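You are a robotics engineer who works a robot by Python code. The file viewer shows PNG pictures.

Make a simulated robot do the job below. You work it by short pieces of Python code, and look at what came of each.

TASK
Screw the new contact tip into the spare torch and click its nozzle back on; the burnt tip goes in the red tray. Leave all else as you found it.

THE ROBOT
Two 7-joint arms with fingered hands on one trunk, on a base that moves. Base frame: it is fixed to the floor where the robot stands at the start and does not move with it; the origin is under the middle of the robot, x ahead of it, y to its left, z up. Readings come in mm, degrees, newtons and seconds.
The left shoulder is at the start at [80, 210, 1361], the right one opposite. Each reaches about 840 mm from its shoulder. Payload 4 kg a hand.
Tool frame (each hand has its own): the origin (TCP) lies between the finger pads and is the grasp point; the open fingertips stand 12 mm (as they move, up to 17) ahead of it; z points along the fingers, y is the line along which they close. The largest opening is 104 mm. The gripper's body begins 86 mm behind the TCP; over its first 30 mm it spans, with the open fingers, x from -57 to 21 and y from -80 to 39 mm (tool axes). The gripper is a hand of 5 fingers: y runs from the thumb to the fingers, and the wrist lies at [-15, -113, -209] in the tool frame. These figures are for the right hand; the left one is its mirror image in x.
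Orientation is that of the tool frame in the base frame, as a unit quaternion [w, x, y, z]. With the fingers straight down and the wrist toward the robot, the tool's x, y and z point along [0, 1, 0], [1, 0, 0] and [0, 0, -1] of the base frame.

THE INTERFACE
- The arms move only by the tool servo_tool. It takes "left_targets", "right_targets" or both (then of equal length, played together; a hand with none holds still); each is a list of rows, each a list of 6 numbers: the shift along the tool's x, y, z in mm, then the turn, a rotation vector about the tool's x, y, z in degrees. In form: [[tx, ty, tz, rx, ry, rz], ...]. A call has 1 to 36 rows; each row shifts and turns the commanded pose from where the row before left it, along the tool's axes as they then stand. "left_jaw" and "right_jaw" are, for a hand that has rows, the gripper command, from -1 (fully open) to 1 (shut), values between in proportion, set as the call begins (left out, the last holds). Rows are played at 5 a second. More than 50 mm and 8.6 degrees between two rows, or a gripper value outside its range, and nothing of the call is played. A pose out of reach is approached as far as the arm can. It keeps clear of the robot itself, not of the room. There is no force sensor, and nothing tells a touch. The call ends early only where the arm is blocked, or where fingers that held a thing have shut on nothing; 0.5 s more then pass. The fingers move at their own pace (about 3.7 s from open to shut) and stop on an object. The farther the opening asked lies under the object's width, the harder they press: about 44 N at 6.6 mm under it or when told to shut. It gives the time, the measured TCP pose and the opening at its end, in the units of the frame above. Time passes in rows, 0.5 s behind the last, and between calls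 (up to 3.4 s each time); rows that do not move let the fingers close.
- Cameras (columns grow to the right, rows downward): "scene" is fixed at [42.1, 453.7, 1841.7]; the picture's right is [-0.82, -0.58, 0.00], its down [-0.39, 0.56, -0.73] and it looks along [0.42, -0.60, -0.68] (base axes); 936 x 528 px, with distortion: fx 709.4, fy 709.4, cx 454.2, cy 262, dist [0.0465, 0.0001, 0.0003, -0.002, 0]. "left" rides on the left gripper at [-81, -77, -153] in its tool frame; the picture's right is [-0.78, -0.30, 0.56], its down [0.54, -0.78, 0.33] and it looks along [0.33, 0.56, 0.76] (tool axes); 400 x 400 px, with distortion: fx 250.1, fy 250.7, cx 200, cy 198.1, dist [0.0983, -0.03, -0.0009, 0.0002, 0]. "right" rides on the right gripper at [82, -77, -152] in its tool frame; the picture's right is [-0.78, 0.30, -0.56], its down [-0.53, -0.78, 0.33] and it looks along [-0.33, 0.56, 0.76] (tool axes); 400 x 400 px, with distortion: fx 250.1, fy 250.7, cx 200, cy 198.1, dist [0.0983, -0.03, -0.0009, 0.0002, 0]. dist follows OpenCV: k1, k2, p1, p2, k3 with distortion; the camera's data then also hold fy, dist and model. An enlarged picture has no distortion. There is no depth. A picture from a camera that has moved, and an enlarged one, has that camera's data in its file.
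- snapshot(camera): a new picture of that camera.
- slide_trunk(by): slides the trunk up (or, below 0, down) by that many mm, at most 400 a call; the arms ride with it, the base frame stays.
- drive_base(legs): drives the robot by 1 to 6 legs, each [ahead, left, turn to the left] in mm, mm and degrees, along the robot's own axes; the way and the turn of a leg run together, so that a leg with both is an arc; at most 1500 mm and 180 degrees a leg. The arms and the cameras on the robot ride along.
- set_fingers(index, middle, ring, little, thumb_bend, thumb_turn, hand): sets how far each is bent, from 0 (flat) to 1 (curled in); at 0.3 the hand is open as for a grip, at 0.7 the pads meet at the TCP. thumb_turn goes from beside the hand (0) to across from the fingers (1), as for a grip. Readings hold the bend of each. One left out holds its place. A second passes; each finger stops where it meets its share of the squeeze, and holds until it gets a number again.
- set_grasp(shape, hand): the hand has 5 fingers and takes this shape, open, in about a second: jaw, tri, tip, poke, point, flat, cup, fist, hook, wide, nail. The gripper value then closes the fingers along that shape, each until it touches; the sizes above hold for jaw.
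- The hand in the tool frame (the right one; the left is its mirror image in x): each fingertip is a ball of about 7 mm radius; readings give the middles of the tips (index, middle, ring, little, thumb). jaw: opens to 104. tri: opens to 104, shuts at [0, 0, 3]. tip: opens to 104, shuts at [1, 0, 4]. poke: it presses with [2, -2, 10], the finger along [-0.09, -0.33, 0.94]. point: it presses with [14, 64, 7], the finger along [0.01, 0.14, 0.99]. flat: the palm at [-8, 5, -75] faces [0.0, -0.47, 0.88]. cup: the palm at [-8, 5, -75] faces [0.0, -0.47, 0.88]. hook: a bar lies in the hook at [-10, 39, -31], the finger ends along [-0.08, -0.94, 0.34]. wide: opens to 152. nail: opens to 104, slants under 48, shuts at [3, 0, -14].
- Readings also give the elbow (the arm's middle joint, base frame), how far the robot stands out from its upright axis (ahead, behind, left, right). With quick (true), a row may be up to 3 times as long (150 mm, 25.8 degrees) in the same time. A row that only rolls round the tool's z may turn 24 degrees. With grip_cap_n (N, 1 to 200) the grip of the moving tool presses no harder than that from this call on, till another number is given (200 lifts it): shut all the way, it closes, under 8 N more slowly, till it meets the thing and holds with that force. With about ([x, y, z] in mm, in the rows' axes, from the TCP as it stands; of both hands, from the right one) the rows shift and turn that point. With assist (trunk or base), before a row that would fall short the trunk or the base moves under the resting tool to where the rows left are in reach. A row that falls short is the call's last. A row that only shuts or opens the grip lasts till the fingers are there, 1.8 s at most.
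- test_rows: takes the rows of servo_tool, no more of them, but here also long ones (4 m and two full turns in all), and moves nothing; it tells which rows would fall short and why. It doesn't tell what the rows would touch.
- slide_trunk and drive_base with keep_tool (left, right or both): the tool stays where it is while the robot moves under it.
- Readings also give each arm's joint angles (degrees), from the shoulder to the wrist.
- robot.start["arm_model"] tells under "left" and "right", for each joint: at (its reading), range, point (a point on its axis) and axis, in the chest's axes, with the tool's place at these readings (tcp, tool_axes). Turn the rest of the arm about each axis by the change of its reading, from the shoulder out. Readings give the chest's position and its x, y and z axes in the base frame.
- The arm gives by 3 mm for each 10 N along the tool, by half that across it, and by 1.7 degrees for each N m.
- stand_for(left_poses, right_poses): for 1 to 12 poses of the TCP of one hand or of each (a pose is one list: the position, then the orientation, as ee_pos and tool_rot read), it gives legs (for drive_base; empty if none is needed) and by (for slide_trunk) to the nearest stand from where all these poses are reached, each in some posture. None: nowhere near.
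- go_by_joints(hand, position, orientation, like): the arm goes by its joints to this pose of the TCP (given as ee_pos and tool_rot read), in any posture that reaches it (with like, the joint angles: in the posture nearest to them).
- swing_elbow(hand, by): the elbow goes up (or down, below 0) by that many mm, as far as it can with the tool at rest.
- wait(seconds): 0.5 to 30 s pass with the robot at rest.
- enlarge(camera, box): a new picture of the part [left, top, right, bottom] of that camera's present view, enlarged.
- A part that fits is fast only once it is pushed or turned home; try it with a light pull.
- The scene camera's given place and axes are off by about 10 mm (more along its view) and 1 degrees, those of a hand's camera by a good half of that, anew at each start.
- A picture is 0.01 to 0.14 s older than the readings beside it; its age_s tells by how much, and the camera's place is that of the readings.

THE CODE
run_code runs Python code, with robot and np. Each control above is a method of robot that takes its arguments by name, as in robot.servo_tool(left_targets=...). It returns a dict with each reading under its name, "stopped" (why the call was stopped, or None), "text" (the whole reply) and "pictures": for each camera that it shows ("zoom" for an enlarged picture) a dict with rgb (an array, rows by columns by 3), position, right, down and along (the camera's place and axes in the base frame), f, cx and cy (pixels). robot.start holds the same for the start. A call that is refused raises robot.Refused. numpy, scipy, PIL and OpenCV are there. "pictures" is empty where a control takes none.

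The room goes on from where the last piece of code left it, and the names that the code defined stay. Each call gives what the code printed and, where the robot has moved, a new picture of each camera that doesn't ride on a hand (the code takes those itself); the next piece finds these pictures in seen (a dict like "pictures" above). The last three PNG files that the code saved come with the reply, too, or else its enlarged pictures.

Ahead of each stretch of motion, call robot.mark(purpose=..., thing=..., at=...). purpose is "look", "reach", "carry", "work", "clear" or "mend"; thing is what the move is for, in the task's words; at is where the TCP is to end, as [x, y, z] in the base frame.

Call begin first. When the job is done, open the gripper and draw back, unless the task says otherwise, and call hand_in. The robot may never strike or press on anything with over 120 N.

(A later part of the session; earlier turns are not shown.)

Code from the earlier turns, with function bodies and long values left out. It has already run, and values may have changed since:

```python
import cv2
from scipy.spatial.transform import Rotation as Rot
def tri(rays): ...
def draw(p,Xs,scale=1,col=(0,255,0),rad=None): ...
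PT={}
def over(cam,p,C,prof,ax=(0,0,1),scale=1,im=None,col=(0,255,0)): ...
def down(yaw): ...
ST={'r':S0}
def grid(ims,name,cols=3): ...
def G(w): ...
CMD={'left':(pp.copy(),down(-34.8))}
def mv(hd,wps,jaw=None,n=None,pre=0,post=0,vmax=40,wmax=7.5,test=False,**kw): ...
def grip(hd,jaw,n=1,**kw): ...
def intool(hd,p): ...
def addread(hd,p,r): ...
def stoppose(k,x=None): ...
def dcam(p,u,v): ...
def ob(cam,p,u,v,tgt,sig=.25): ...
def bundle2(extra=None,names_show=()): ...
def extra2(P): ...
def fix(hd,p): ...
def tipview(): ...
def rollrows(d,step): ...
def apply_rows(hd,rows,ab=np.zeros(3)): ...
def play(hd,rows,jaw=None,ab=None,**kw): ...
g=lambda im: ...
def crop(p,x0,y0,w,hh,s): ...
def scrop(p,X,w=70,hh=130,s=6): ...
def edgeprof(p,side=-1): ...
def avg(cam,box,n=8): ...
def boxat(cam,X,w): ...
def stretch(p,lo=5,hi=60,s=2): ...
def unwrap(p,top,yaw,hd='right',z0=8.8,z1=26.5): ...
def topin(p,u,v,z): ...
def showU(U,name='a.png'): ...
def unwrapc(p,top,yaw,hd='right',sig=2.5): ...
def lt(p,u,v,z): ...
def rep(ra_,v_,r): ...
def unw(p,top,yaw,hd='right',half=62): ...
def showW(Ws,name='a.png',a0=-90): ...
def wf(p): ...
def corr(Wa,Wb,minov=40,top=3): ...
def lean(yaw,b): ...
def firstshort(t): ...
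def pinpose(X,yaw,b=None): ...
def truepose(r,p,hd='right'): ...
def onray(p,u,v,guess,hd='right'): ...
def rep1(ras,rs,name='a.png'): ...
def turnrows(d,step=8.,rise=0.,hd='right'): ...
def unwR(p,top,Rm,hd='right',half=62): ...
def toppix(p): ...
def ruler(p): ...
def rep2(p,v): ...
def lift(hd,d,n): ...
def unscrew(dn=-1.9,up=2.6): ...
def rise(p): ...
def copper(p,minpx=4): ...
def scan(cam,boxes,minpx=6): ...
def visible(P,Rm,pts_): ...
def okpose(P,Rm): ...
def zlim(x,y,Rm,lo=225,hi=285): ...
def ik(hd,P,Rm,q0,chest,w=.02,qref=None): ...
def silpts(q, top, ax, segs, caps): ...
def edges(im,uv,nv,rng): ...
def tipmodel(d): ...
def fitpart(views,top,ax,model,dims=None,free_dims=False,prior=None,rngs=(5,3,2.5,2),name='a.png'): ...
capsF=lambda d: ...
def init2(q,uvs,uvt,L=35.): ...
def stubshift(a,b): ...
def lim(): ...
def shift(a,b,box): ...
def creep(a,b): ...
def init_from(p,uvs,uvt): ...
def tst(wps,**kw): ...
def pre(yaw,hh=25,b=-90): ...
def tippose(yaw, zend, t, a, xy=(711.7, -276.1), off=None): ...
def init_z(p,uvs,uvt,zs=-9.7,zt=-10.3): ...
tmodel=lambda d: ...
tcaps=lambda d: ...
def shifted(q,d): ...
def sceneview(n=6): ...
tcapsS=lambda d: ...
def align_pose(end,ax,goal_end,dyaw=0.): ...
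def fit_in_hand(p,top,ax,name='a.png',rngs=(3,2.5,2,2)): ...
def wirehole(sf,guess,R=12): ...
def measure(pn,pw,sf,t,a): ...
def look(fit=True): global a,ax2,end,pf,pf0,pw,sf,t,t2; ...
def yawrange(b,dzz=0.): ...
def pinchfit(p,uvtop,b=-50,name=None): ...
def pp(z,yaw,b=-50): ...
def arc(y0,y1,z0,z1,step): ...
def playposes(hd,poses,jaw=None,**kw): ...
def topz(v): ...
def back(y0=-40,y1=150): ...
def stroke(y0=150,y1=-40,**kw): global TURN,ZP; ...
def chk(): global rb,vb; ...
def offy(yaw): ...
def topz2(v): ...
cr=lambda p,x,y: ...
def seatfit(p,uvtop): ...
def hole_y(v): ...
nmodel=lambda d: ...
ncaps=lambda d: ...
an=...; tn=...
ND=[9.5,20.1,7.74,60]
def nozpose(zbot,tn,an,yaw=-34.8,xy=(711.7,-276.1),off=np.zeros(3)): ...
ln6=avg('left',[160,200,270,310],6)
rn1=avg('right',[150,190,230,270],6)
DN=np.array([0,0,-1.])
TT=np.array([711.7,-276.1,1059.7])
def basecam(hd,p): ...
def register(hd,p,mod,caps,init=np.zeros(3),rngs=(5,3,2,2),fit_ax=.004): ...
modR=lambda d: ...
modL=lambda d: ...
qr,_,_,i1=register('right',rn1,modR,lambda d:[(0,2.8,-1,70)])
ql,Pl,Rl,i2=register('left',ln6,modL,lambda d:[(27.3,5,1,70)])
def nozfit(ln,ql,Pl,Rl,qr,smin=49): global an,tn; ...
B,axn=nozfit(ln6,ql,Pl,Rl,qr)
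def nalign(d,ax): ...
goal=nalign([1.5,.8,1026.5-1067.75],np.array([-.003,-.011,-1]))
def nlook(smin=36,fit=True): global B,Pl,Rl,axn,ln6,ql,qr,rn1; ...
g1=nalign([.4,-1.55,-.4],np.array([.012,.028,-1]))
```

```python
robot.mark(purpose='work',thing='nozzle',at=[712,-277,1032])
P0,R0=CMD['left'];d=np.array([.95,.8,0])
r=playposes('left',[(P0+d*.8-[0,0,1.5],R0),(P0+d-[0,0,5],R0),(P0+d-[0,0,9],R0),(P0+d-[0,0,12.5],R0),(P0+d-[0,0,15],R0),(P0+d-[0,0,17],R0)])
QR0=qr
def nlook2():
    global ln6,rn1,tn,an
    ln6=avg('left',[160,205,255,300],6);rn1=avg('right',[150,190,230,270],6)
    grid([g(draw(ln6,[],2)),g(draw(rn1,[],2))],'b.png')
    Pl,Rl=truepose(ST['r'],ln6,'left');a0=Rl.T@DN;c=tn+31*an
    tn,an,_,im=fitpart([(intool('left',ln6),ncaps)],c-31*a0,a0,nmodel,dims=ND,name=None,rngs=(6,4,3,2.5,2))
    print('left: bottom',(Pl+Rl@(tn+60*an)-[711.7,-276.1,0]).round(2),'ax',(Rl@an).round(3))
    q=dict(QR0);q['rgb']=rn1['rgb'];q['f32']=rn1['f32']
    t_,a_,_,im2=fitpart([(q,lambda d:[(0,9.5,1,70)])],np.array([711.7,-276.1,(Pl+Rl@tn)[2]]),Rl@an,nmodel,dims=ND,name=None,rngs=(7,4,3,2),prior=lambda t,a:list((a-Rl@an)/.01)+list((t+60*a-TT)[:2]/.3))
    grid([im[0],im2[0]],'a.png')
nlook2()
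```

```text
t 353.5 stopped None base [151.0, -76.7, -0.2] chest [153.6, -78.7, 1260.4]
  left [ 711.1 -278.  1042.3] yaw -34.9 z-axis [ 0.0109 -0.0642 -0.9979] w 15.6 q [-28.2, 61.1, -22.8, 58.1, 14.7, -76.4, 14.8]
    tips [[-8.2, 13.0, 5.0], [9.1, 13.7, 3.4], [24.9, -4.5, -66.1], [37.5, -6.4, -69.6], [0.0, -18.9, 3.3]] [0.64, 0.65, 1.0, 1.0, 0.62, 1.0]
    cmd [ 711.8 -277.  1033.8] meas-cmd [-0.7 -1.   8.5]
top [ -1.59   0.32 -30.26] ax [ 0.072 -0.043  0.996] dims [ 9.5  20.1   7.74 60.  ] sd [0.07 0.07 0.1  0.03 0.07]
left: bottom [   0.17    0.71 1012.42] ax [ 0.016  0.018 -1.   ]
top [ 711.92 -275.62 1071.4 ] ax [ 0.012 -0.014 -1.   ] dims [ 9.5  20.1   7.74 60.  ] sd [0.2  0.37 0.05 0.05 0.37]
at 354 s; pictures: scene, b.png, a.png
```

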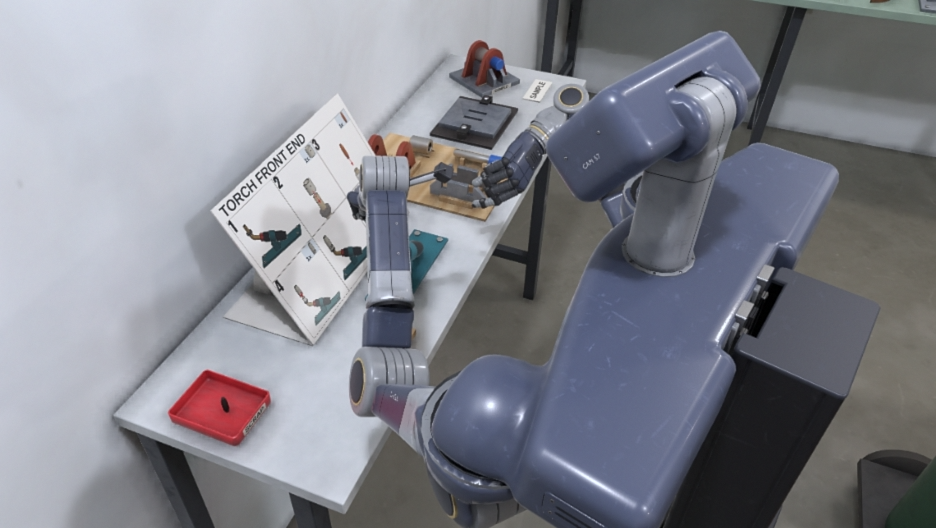

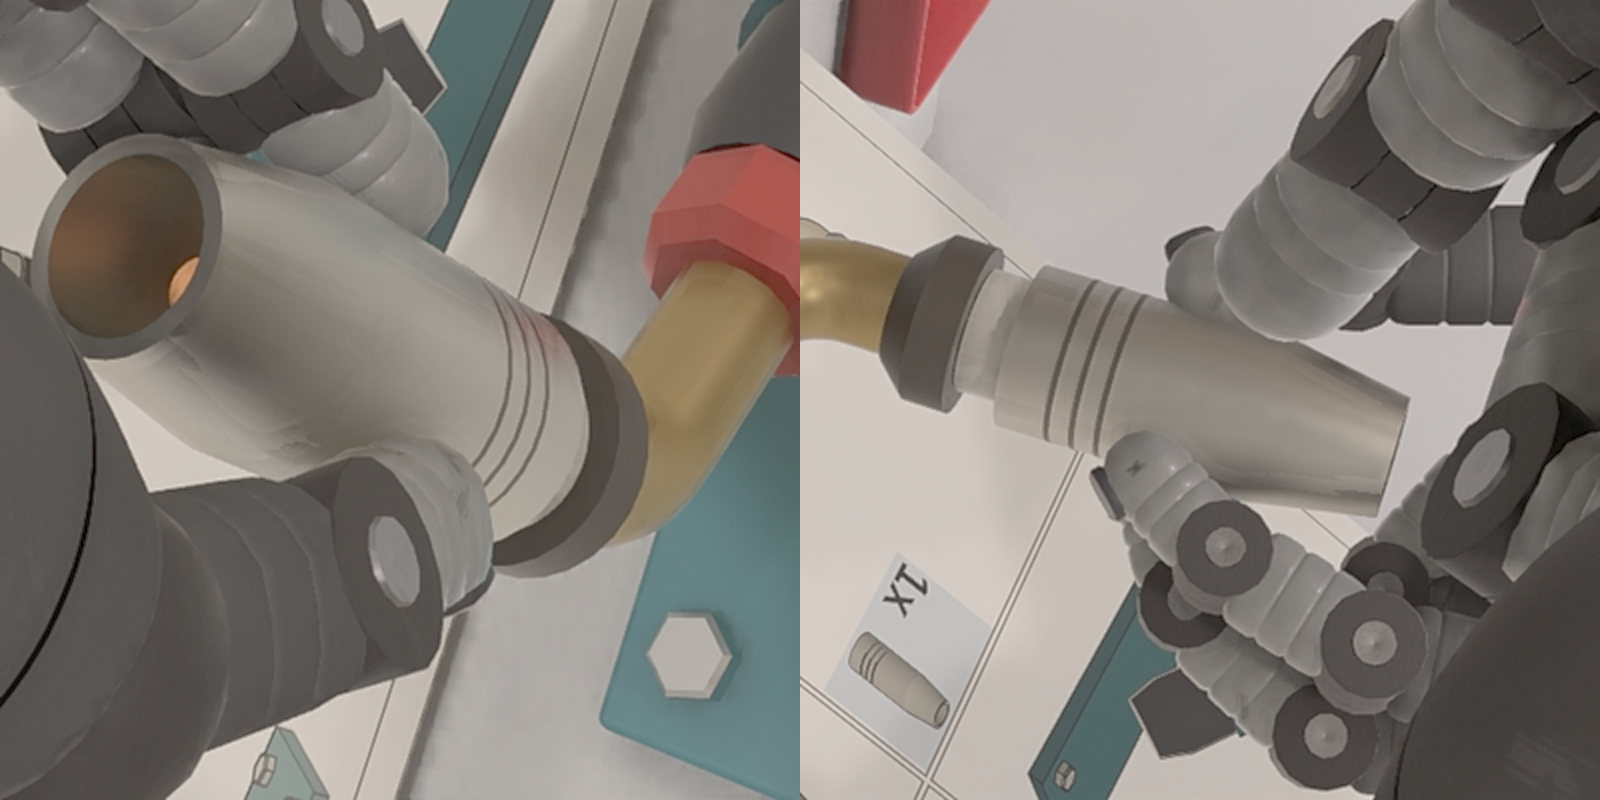

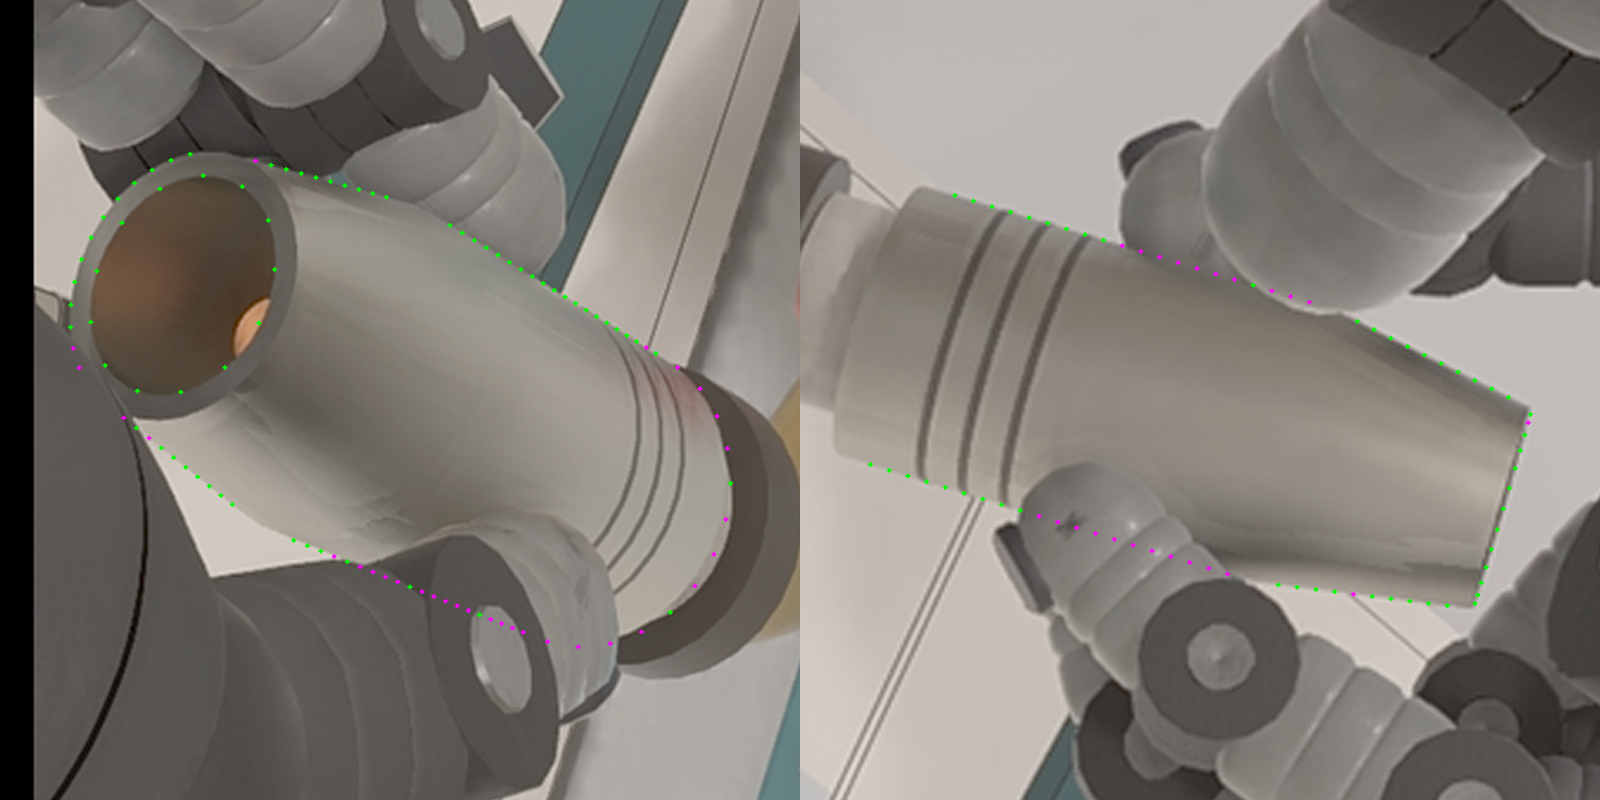

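```python
def rfit(ztop,show=True):
    p=avg('right',[155,200,222,267],8)
    q,P_,R_=basecam('right',p)
    # camera shift from the card behind, against the registered first view
    A=cv2.cvtColor(QR0['f32'],cv2.COLOR_RGB2GRAY);B_=cv2.cvtColor(rn1['f32'],cv2.COLOR_RGB2GRAY)
    W=np.eye(2,3,dtype=np.float32);cc,W=cv2.findTransformECC(A[105:215,10:85],B_[105:215,10:85],W,cv2.MOTION_TRANSLATION,(3,200,1e-6),None,3)
    q=dict(QR0);q['rgb']=rn1['rgb'];q['f32']=rn1['f32'];q['cx']=q['cx']+W[0,2];q['cy']=q['cy']+W[1,2];print('shift',W[:,2],cc)
    dr=TT-q['position'];dr[2]=0;dr/=np.linalg.norm(dr);eR=np.cross(dr,DN)
    t_,a_,_,im2=fitpart([(q,lambda d:[(0,9.5,1,70)])],np.array([711.7,-276.1,ztop]),DN,nmodel,dims=ND,name=None,rngs=(6,4,3,2),prior=lambda t,a:[(a@dr)/.003,((t-TT)@dr)/.1])
    print('top z %.2f'%t_[2],'lateral top %.2f bottom %.2f'%((t_-TT)@eR,(t_+60*a_-TT)@eR),eR.round(2));return im2[0],p
im,p_=rfit(1072)
ql,Pl,Rl,i2=register('left',ln6,lambda d:[(55.8,13.4,60.5,13.4,5)],lambda d:[(54.9,13.3,1,95),(62.3,13.3,1,75)],fit_ax=.001)
print('left: top',(Pl+Rl@tn-[711.7,-276.1,0]).round(2),'bottom',(Pl+Rl@(tn+60*an)-[711.7,-276.1,0]).round(2))
grid([i2,g(draw(p_,[],2))],'a.png')
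```

```text
shift [-1.9527967  2.191703 ] 0.9974442076274206
top [ 710.95 -275.66 1071.79] ax [ 0.015 -0.01  -1.   ] dims [ 9.5  20.1   7.74 60.  ] sd [0.05 0.09 0.04 0.05 0.16]
top z 1071.79 lateral top 0.87 bottom -0.20 [-0.87  0.48  0.  ]
top [ 712.2  -275.39 1060.12] ax [ 0.001  0.    -1.   ] dims [0] sd [0.1  0.06 0.17 0.06 0.06]
left: top [  -1.27   -1.1  1071.98] bottom [  -0.36   -0.   1012.  ]
at 354 s; pictures: a.png
```

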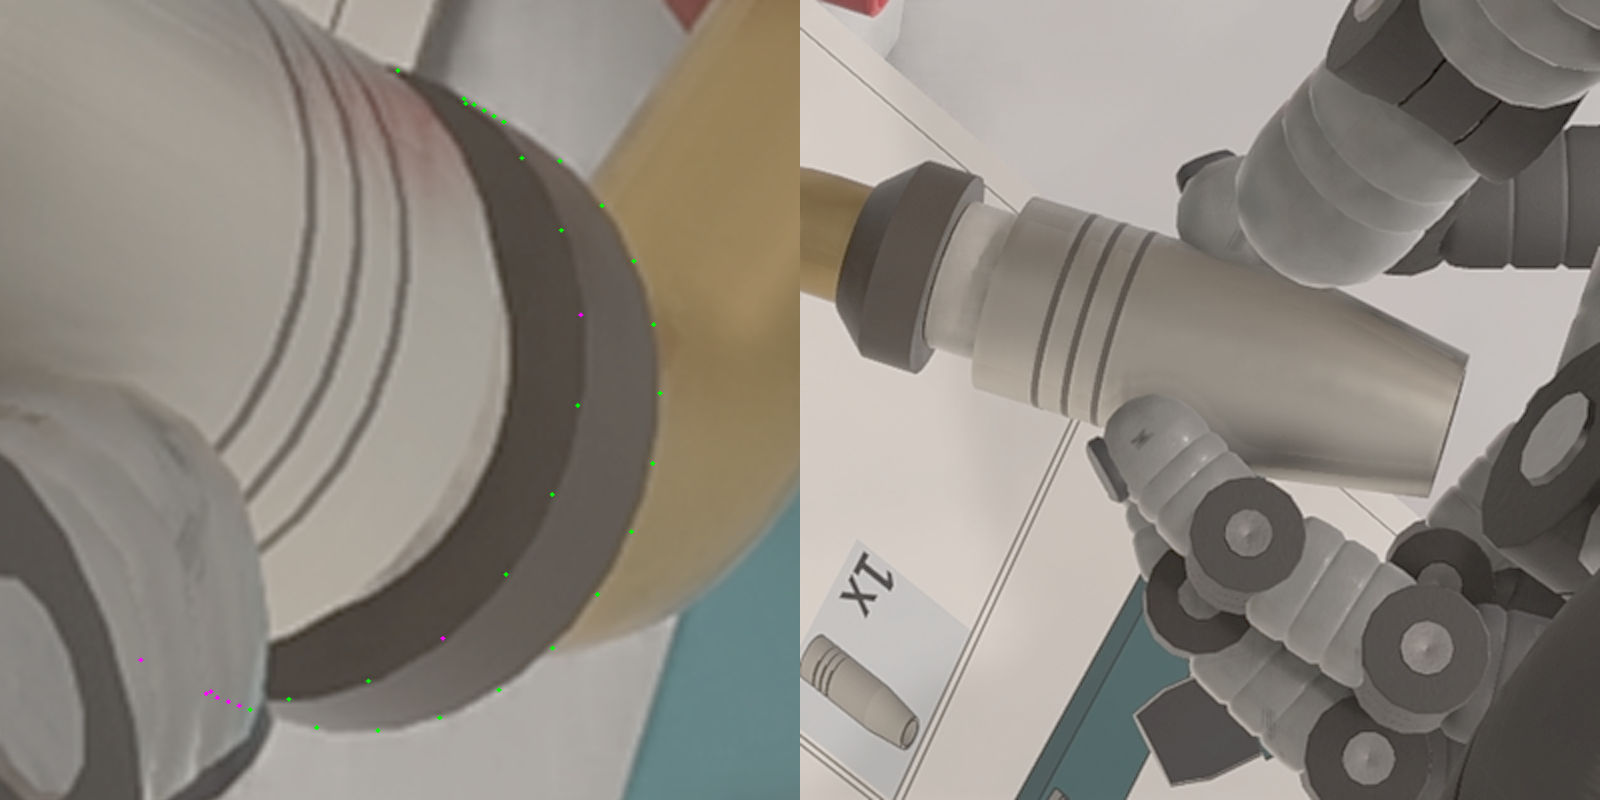

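```python
r=play('left',lift('left',[1.5,1.0,0],2))
nlook2();im,p_=rfit((truepose(ST['r'],ln6,'left')[0]+CMD['left'][1]@tn)[2])
```

```text
t 354.3 stopped None base [151.0, -76.8, -0.2] chest [153.3, -78.6, 1261.4]
  left [ 712.1 -277.7 1040.2] yaw -35.0 z-axis [ 0.0063 -0.0598 -0.9982] w 15.6 q [-28.1, 61.1, -22.7, 57.8, 14.8, -76.3, 14.6]
    tips [[-8.2, 13.0, 5.0], [9.1, 13.7, 3.4], [24.9, -4.5, -66.1], [37.5, -6.4, -69.6], [0.0, -18.9, 3.3]] [0.64, 0.65, 1.0, 1.0, 0.62, 1.0]
    cmd [ 713.3 -276.  1033.8] meas-cmd [-1.2 -1.7  6.4]
top [  0.19   1.02 -29.68] ax [ 0.036 -0.051  0.998] dims [ 9.5  20.1   7.74 60.  ] sd [0.07 0.07 0.1  0.03 0.06]
left: bottom [   1.07    0.17 1009.73] ax [-0.016 -0.003 -1.   ]
top [ 713.11 -275.28 1068.91] ax [-0.013 -0.015 -1.   ] dims [ 9.5  20.1   7.74 60.  ] sd [0.2  0.36 0.05 0.05 0.35]
shift [-0.5800173  0.6233802] 0.9991583849947115
top [ 712.27 -276.37 1069.15] ax [-0.004  0.001 -1.   ] dims [ 9.5  20.1   7.74 60.  ] sd [0.06 0.09 0.03 0.05 0.16]
top z 1069.15 lateral top -0.63 bottom -0.39 [-0.87  0.48  0.  ]
at 354 s; pictures: scene, b.png, a.png
```

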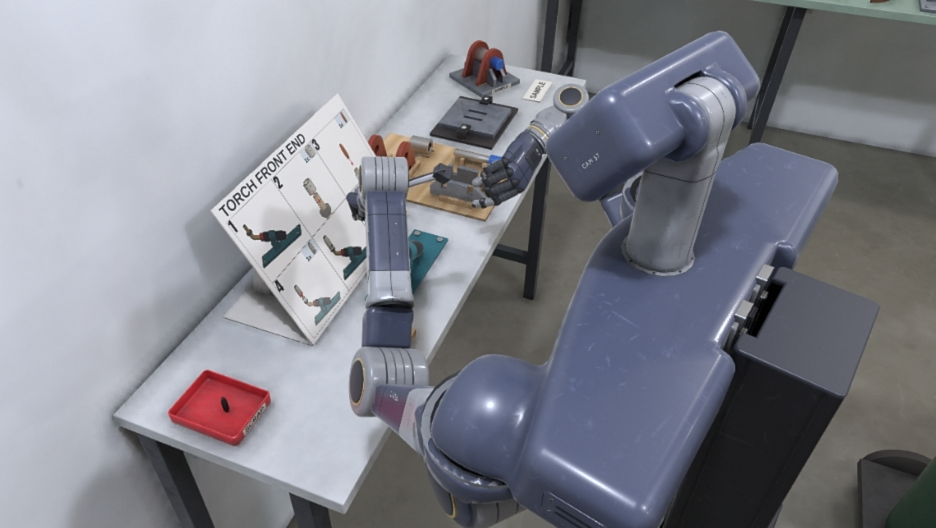

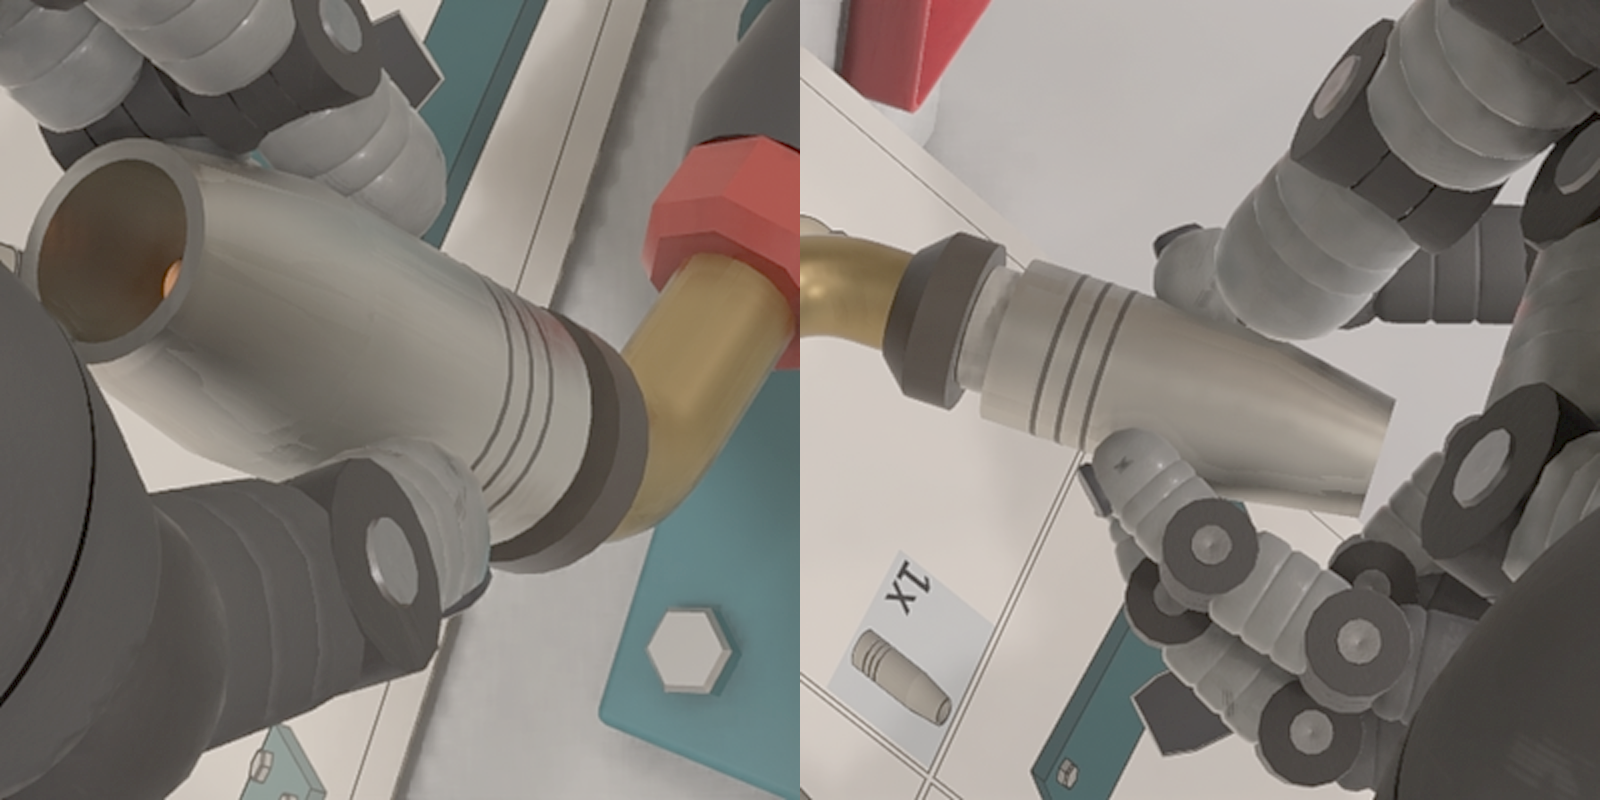

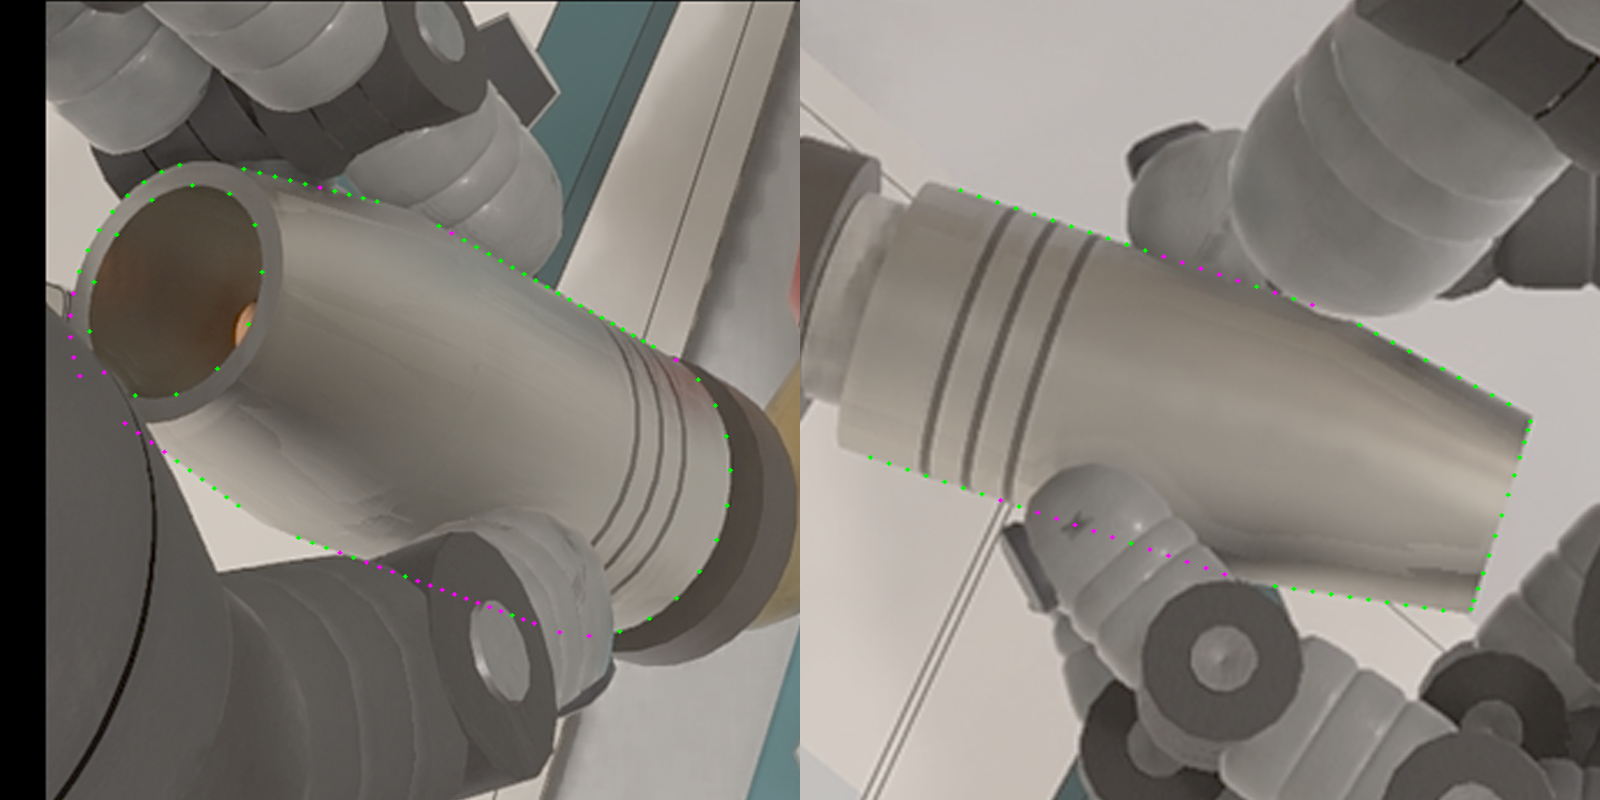

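```python
r=play('left',lift('left',[-.1,0,-5.5],3))
nlook2();im,p_=rfit((truepose(ST['r'],ln6,'left')[0]+CMD['left'][1]@tn)[2])
```

```text
t 355.1 stopped None base [151.0, -76.8, -0.2] chest [153.3, -78.7, 1261.5]
  left [ 712.5 -276.4 1034.7] yaw -35.0 z-axis [ 0.0063 -0.0598 -0.9982] w 15.6 q [-28.1, 60.6, -22.8, 57.7, 14.7, -75.7, 14.5]
    tips [[-8.2, 13.0, 5.0], [9.1, 13.7, 3.4], [24.9, -4.5, -66.1], [37.5, -6.4, -69.6], [0.0, -18.9, 3.3]] [0.64, 0.65, 1.0, 1.0, 0.62, 1.0]
    cmd [ 713.2 -276.  1028.3] meas-cmd [-0.7 -0.4  6.4]
top [ -0.25   0.81 -29.7 ] ax [ 0.048 -0.043  0.998] dims [ 9.5  20.1   7.74 60.  ] sd [0.07 0.07 0.1  0.03 0.05]
left: bottom [   1.39    1.55 1003.83] ax [-0.002  0.001 -1.   ]
top [ 713.58 -275.01 1063.92] ax [-0.008 -0.025 -1.   ] dims [ 9.5  20.1   7.74 60.  ] sd [0.2  0.37 0.06 0.05 0.37]
shift [-1.2988191   0.89708704] 0.9909871995377695
top [ 712.37 -276.41 1064.41] ax [ 0.003 -0.003 -1.   ] dims [ 9.5  20.1   7.74 60.  ] sd [0.06 0.09 0.04 0.05 0.17]
top z 1064.41 lateral top -0.74 bottom -1.01 [-0.87  0.48  0.  ]
at 355 s; pictures: scene, b.png, a.png
```

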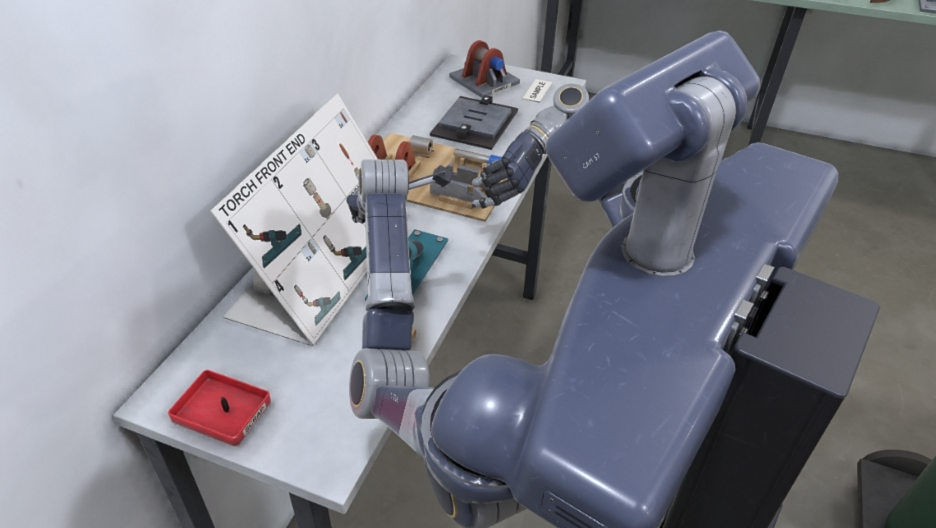

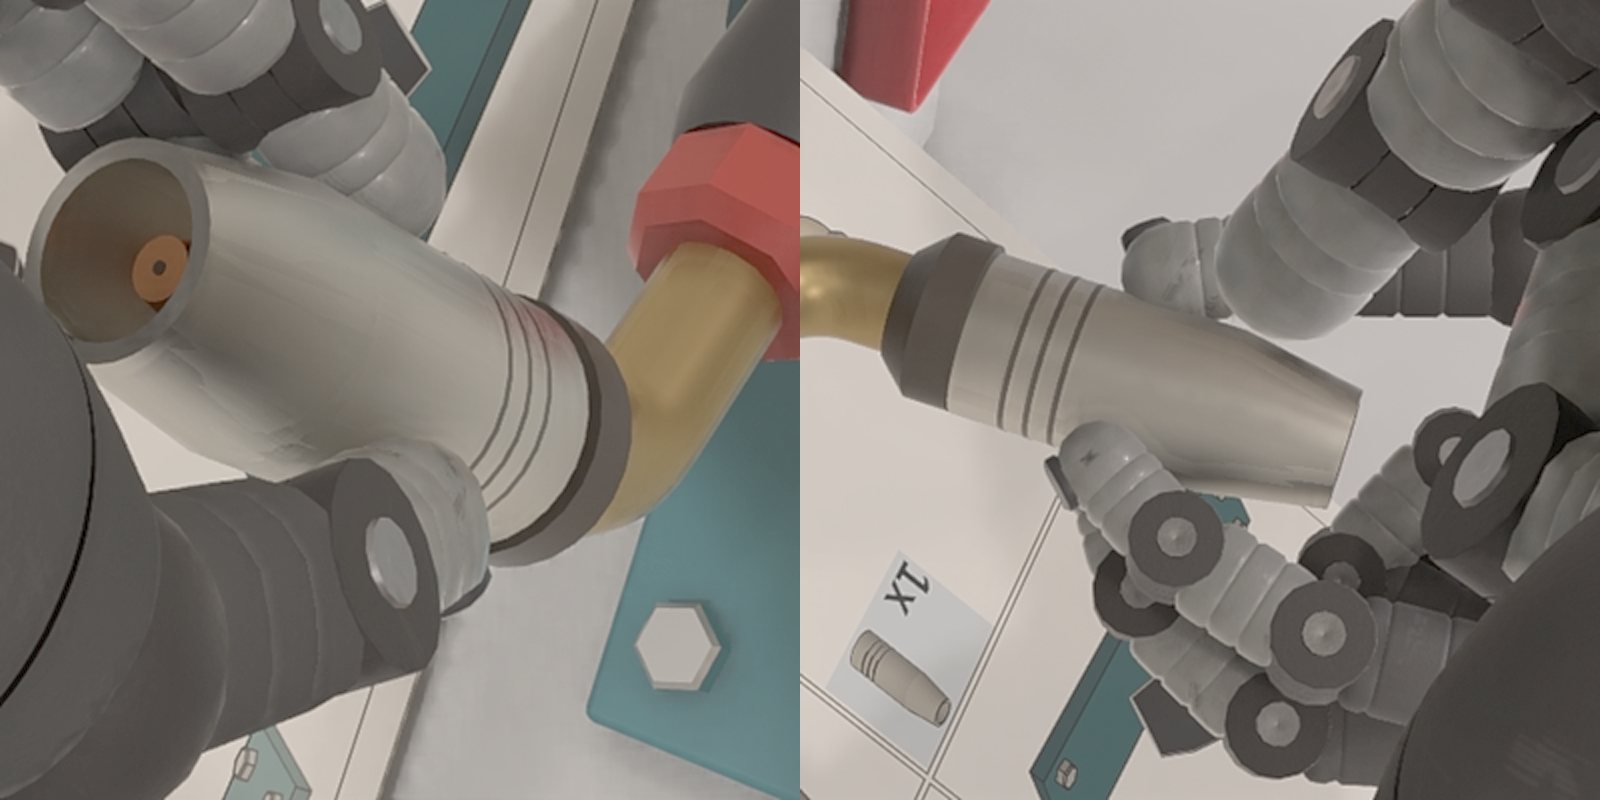

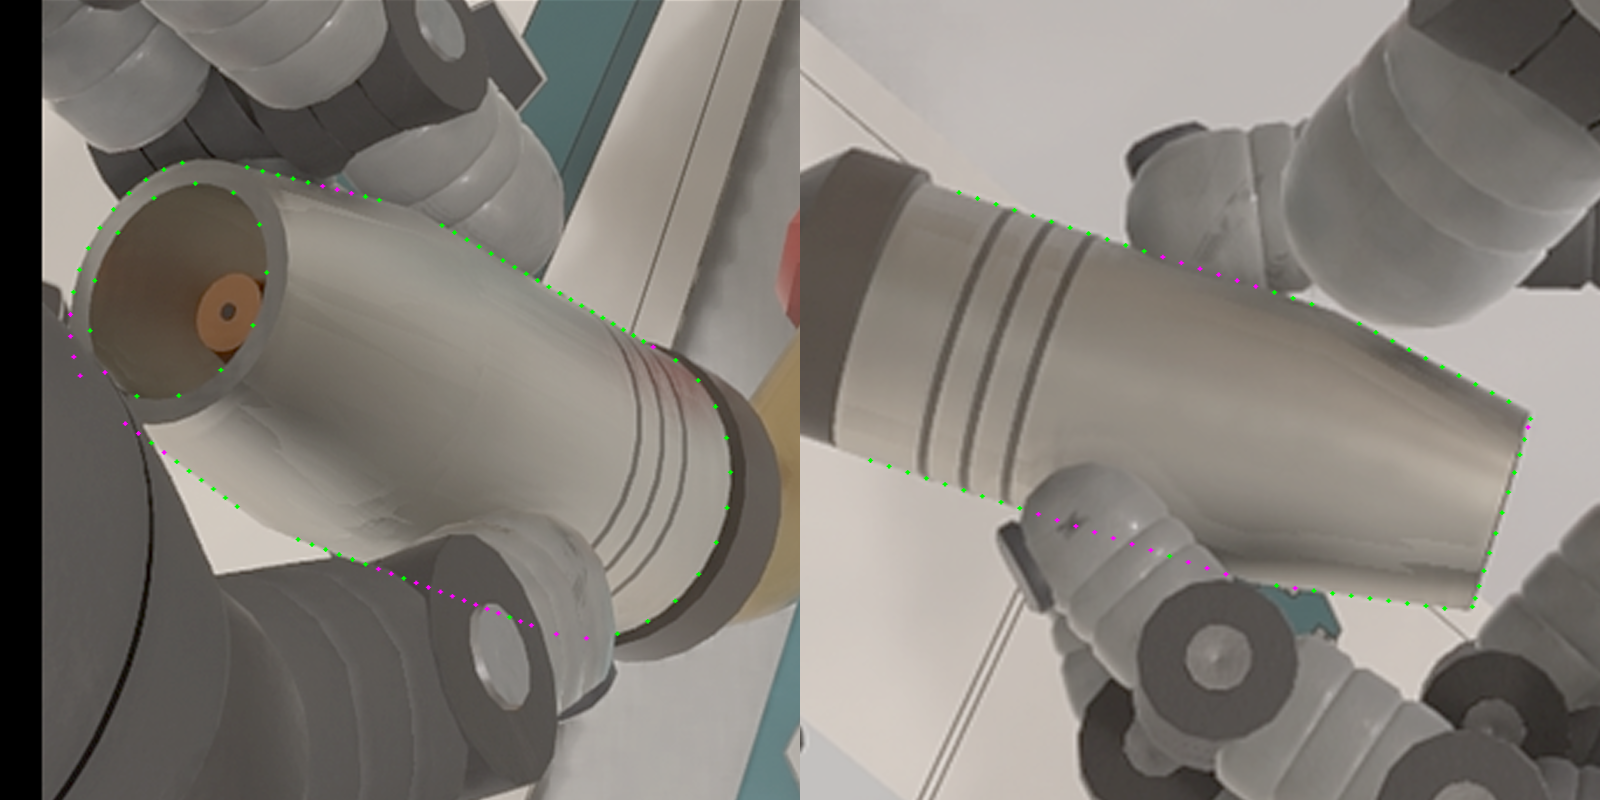

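```python
r=play('left',lift('left',[-1.2,-.7,9.2],4))
nlook2();im,p_=rfit((truepose(ST['r'],ln6,'left')[0]+CMD['left'][1]@tn)[2])
```

```text
t 356.2 stopped None base [151.0, -76.8, -0.2] chest [155.0, -80.3, 1261.5]
  left [ 712.7 -276.5 1036.9] yaw -34.9 z-axis [-0.0017 -0.0573 -0.9984] w 15.5 q [-28.1, 60.8, -22.8, 57.9, 14.6, -76.4, 14.6]
    tips [[-7.6, 14.0, 5.3], [9.1, 14.4, 4.0], [24.9, -4.5, -66.1], [37.5, -6.4, -69.6], [0.0, -18.9, 3.3]] [0.64, 0.64, 1.0, 1.0, 0.62, 1.0]
    cmd [ 712.  -276.7 1037.5] meas-cmd [ 0.7  0.2 -0.6]
top [ -0.12   0.76 -28.63] ax [ 0.044 -0.035  0.998] dims [ 9.5  20.1   7.74 60.  ] sd [0.07 0.07 0.1  0.03 0.05]
left: bottom [   1.42    0.55 1004.7 ] ax [-0.006 -0.001 -1.   ]
top [ 712.94 -274.59 1064.04] ax [-0.01  -0.027 -1.   ] dims [ 9.5  20.1   7.74 60.  ] sd [0.21 0.38 0.06 0.05 0.38]
shift [ 0.17953192 -1.0848873 ] 0.9920864659296336
top [ 712.37 -276.43 1064.3 ] ax [ 0.003 -0.003 -1.   ] dims [ 9.5  20.1   7.74 60.  ] sd [0.06 0.09 0.04 0.05 0.17]
top z 1064.30 lateral top -0.75 bottom -0.97 [-0.87  0.48  0.  ]
at 356 s; pictures: scene, b.png, a.png
```

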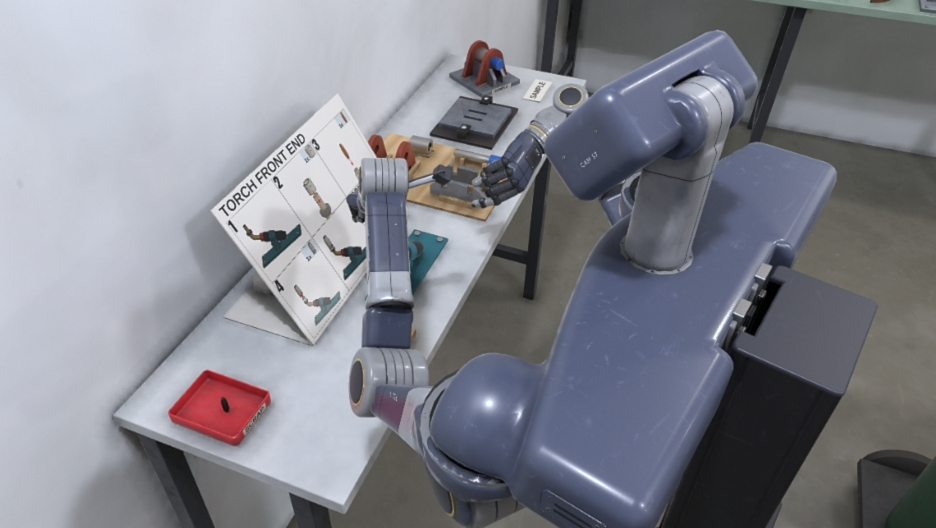

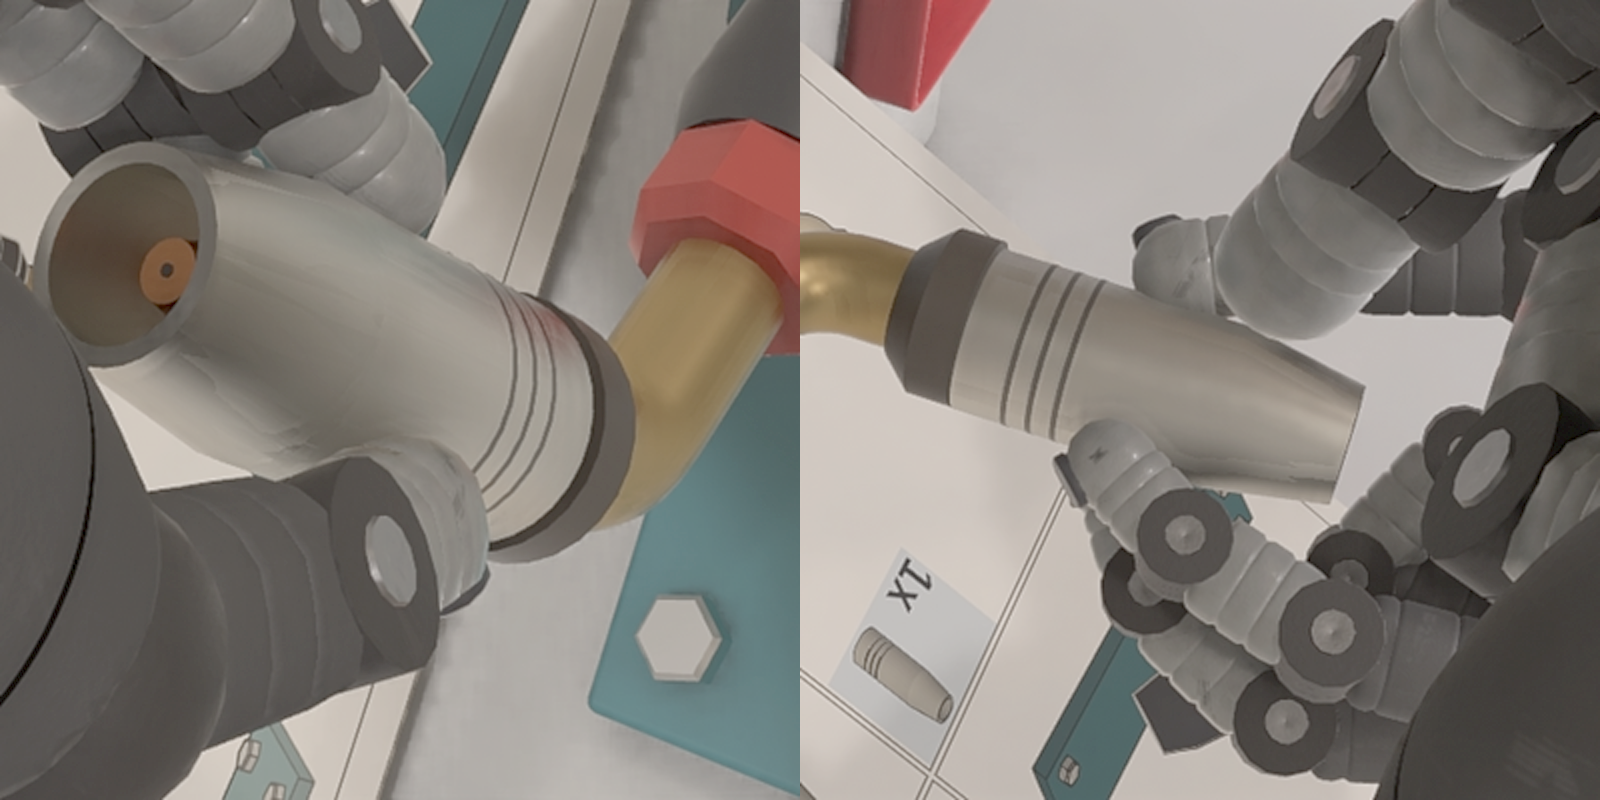

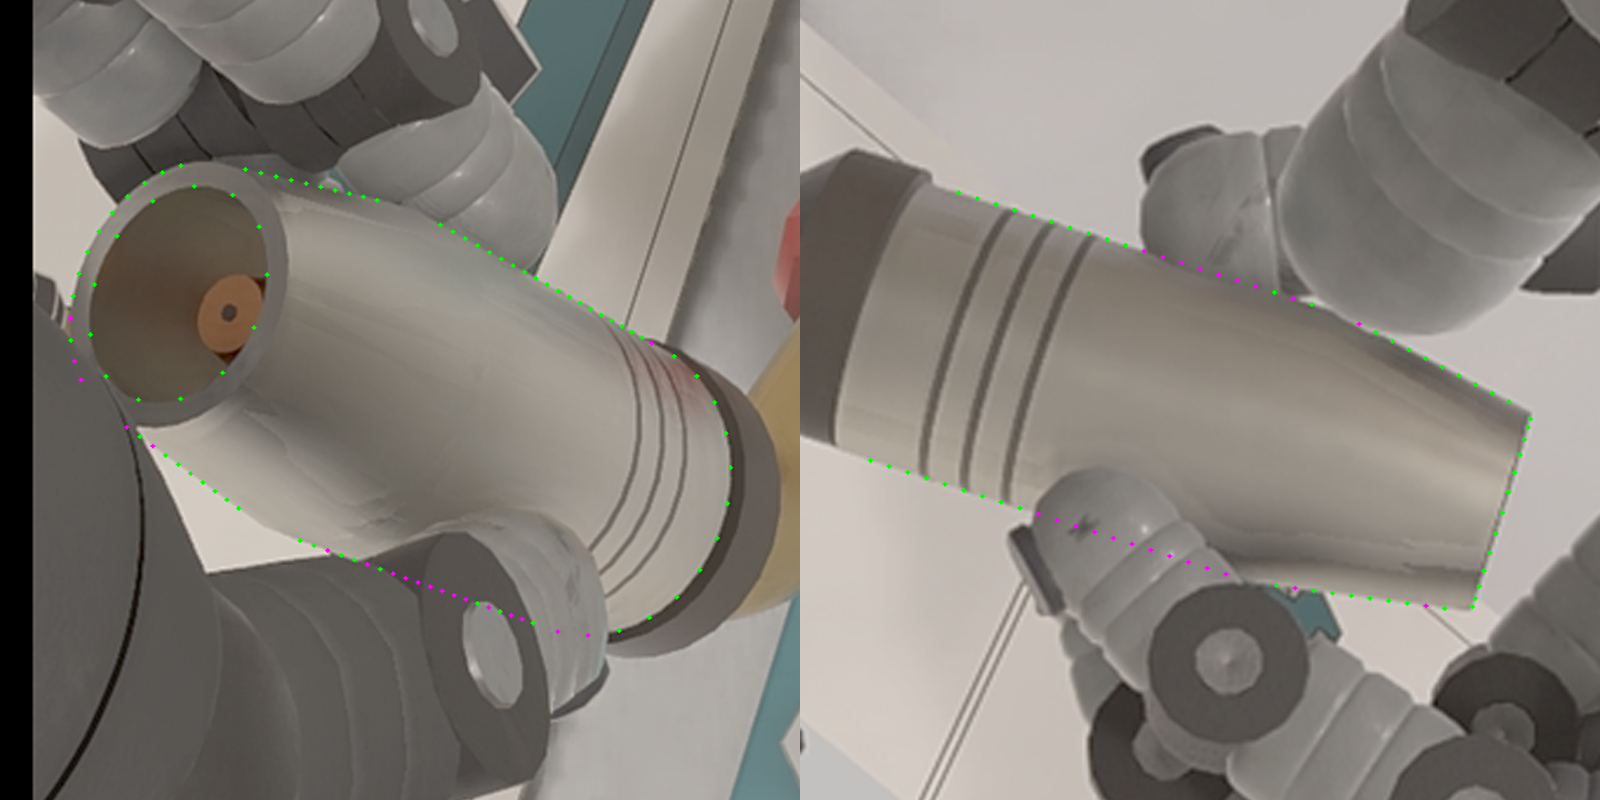

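```python
P0,R0=CMD['left']
WL=[(P0+[0,0,55],R0),(np.array([665.,-215,1110]),down(-30)),(np.array([520.,20,1070]),down(-10))]
mv('left',WL,test=True)
robot.mark(purpose='clear',thing='nozzle',at=[520,20,1070])
r=grip('left',G(56),1)
if r['left_width']>42:
    r=mv('left',WL,jaw=-1)
    fin=avg('scene',[308,195,464,283],8);finr=avg('right',[150,190,230,270],6)
    print([ (k,round(globals()[k]['f']),round(globals()[k]['cx'])) for k in('z1','z2','s1','s2','sc0','s3','s4','s5','n_s')])
    grid([g(over('scene',fin,PT['noztop'],[(0,9.5)],scale=3)[560:1360,1000:1800]),g(draw(finr,[],2))],'a.png')
    tr=avg('scene',[142,363,298,451],4)
    grid([robot.start['pictures']['scene']['rgb'],g(tr['rgb'])],'b.png',cols=1)
```

```text
14 every row is in reach
left fingertips at the last pose, as now bent (base frame): [[534.0, 11.0, 1065.0], [538.0, 28.0, 1066.0], [522.0, 47.0, 1136.0], [522.0, 59.0, 1140.0], [503.0, 25.0, 1067.0]]
t 357.9 stopped None base [151.0, -76.7, -0.2] chest [154.7, -79.8, 1261.6]
  left [ 711.2 -276.5 1036.3] yaw -34.9 z-axis [ 0.0019 -0.0599 -0.9982] w 55.7 q [-28.1, 60.8, -22.7, 58.2, 14.6, -76.6, 14.6]
    tips [[-8.0, 35.0, 4.6], [8.3, 34.6, 4.1], [25.1, -5.8, -57.1], [36.7, -8.1, -63.1], [-0.3, -35.4, 3.3]] [0.48, 0.48, 0.96, 0.97, 0.49, 1.0]
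    meas-cmd [-0.8  0.2 -1.2]
t 361.3 stopped None base [151.0, -76.8, -0.2] chest [155.8, -76.9, 1259.7]
  left [ 520.5   20.9 1071. ] yaw -10.4 z-axis [-0.0015 -0.0013 -1.    ] w 100.8 q [37.0, 60.6, -68.6, 134.9, 42.0, -111.3, 60.0]
    tips [[-8.2, 57.1, 2.8], [8.9, 58.5, 3.3], [25.1, -6.9, -55.5], [35.5, -9.0, -62.9], [0.7, -59.6, 1.9]] [0.31, 0.3, 0.95, 0.96, 0.32, 0.97]
    cmd [ 520.   20. 1070.] meas-cmd [0.5 0.9 1. ]
[('z1', 1410, 752), ('z2', 2488, 622), ('s1', 3731, 752), ('s2', 4245, 792), ('sc0', 709, 454), ('s3', 3937, 1098), ('s4', 3927, -310), ('s5', 1785, 975), ('n_s', 4241, 874)]
at 361 s; pictures: scene, a.png, b.png
```

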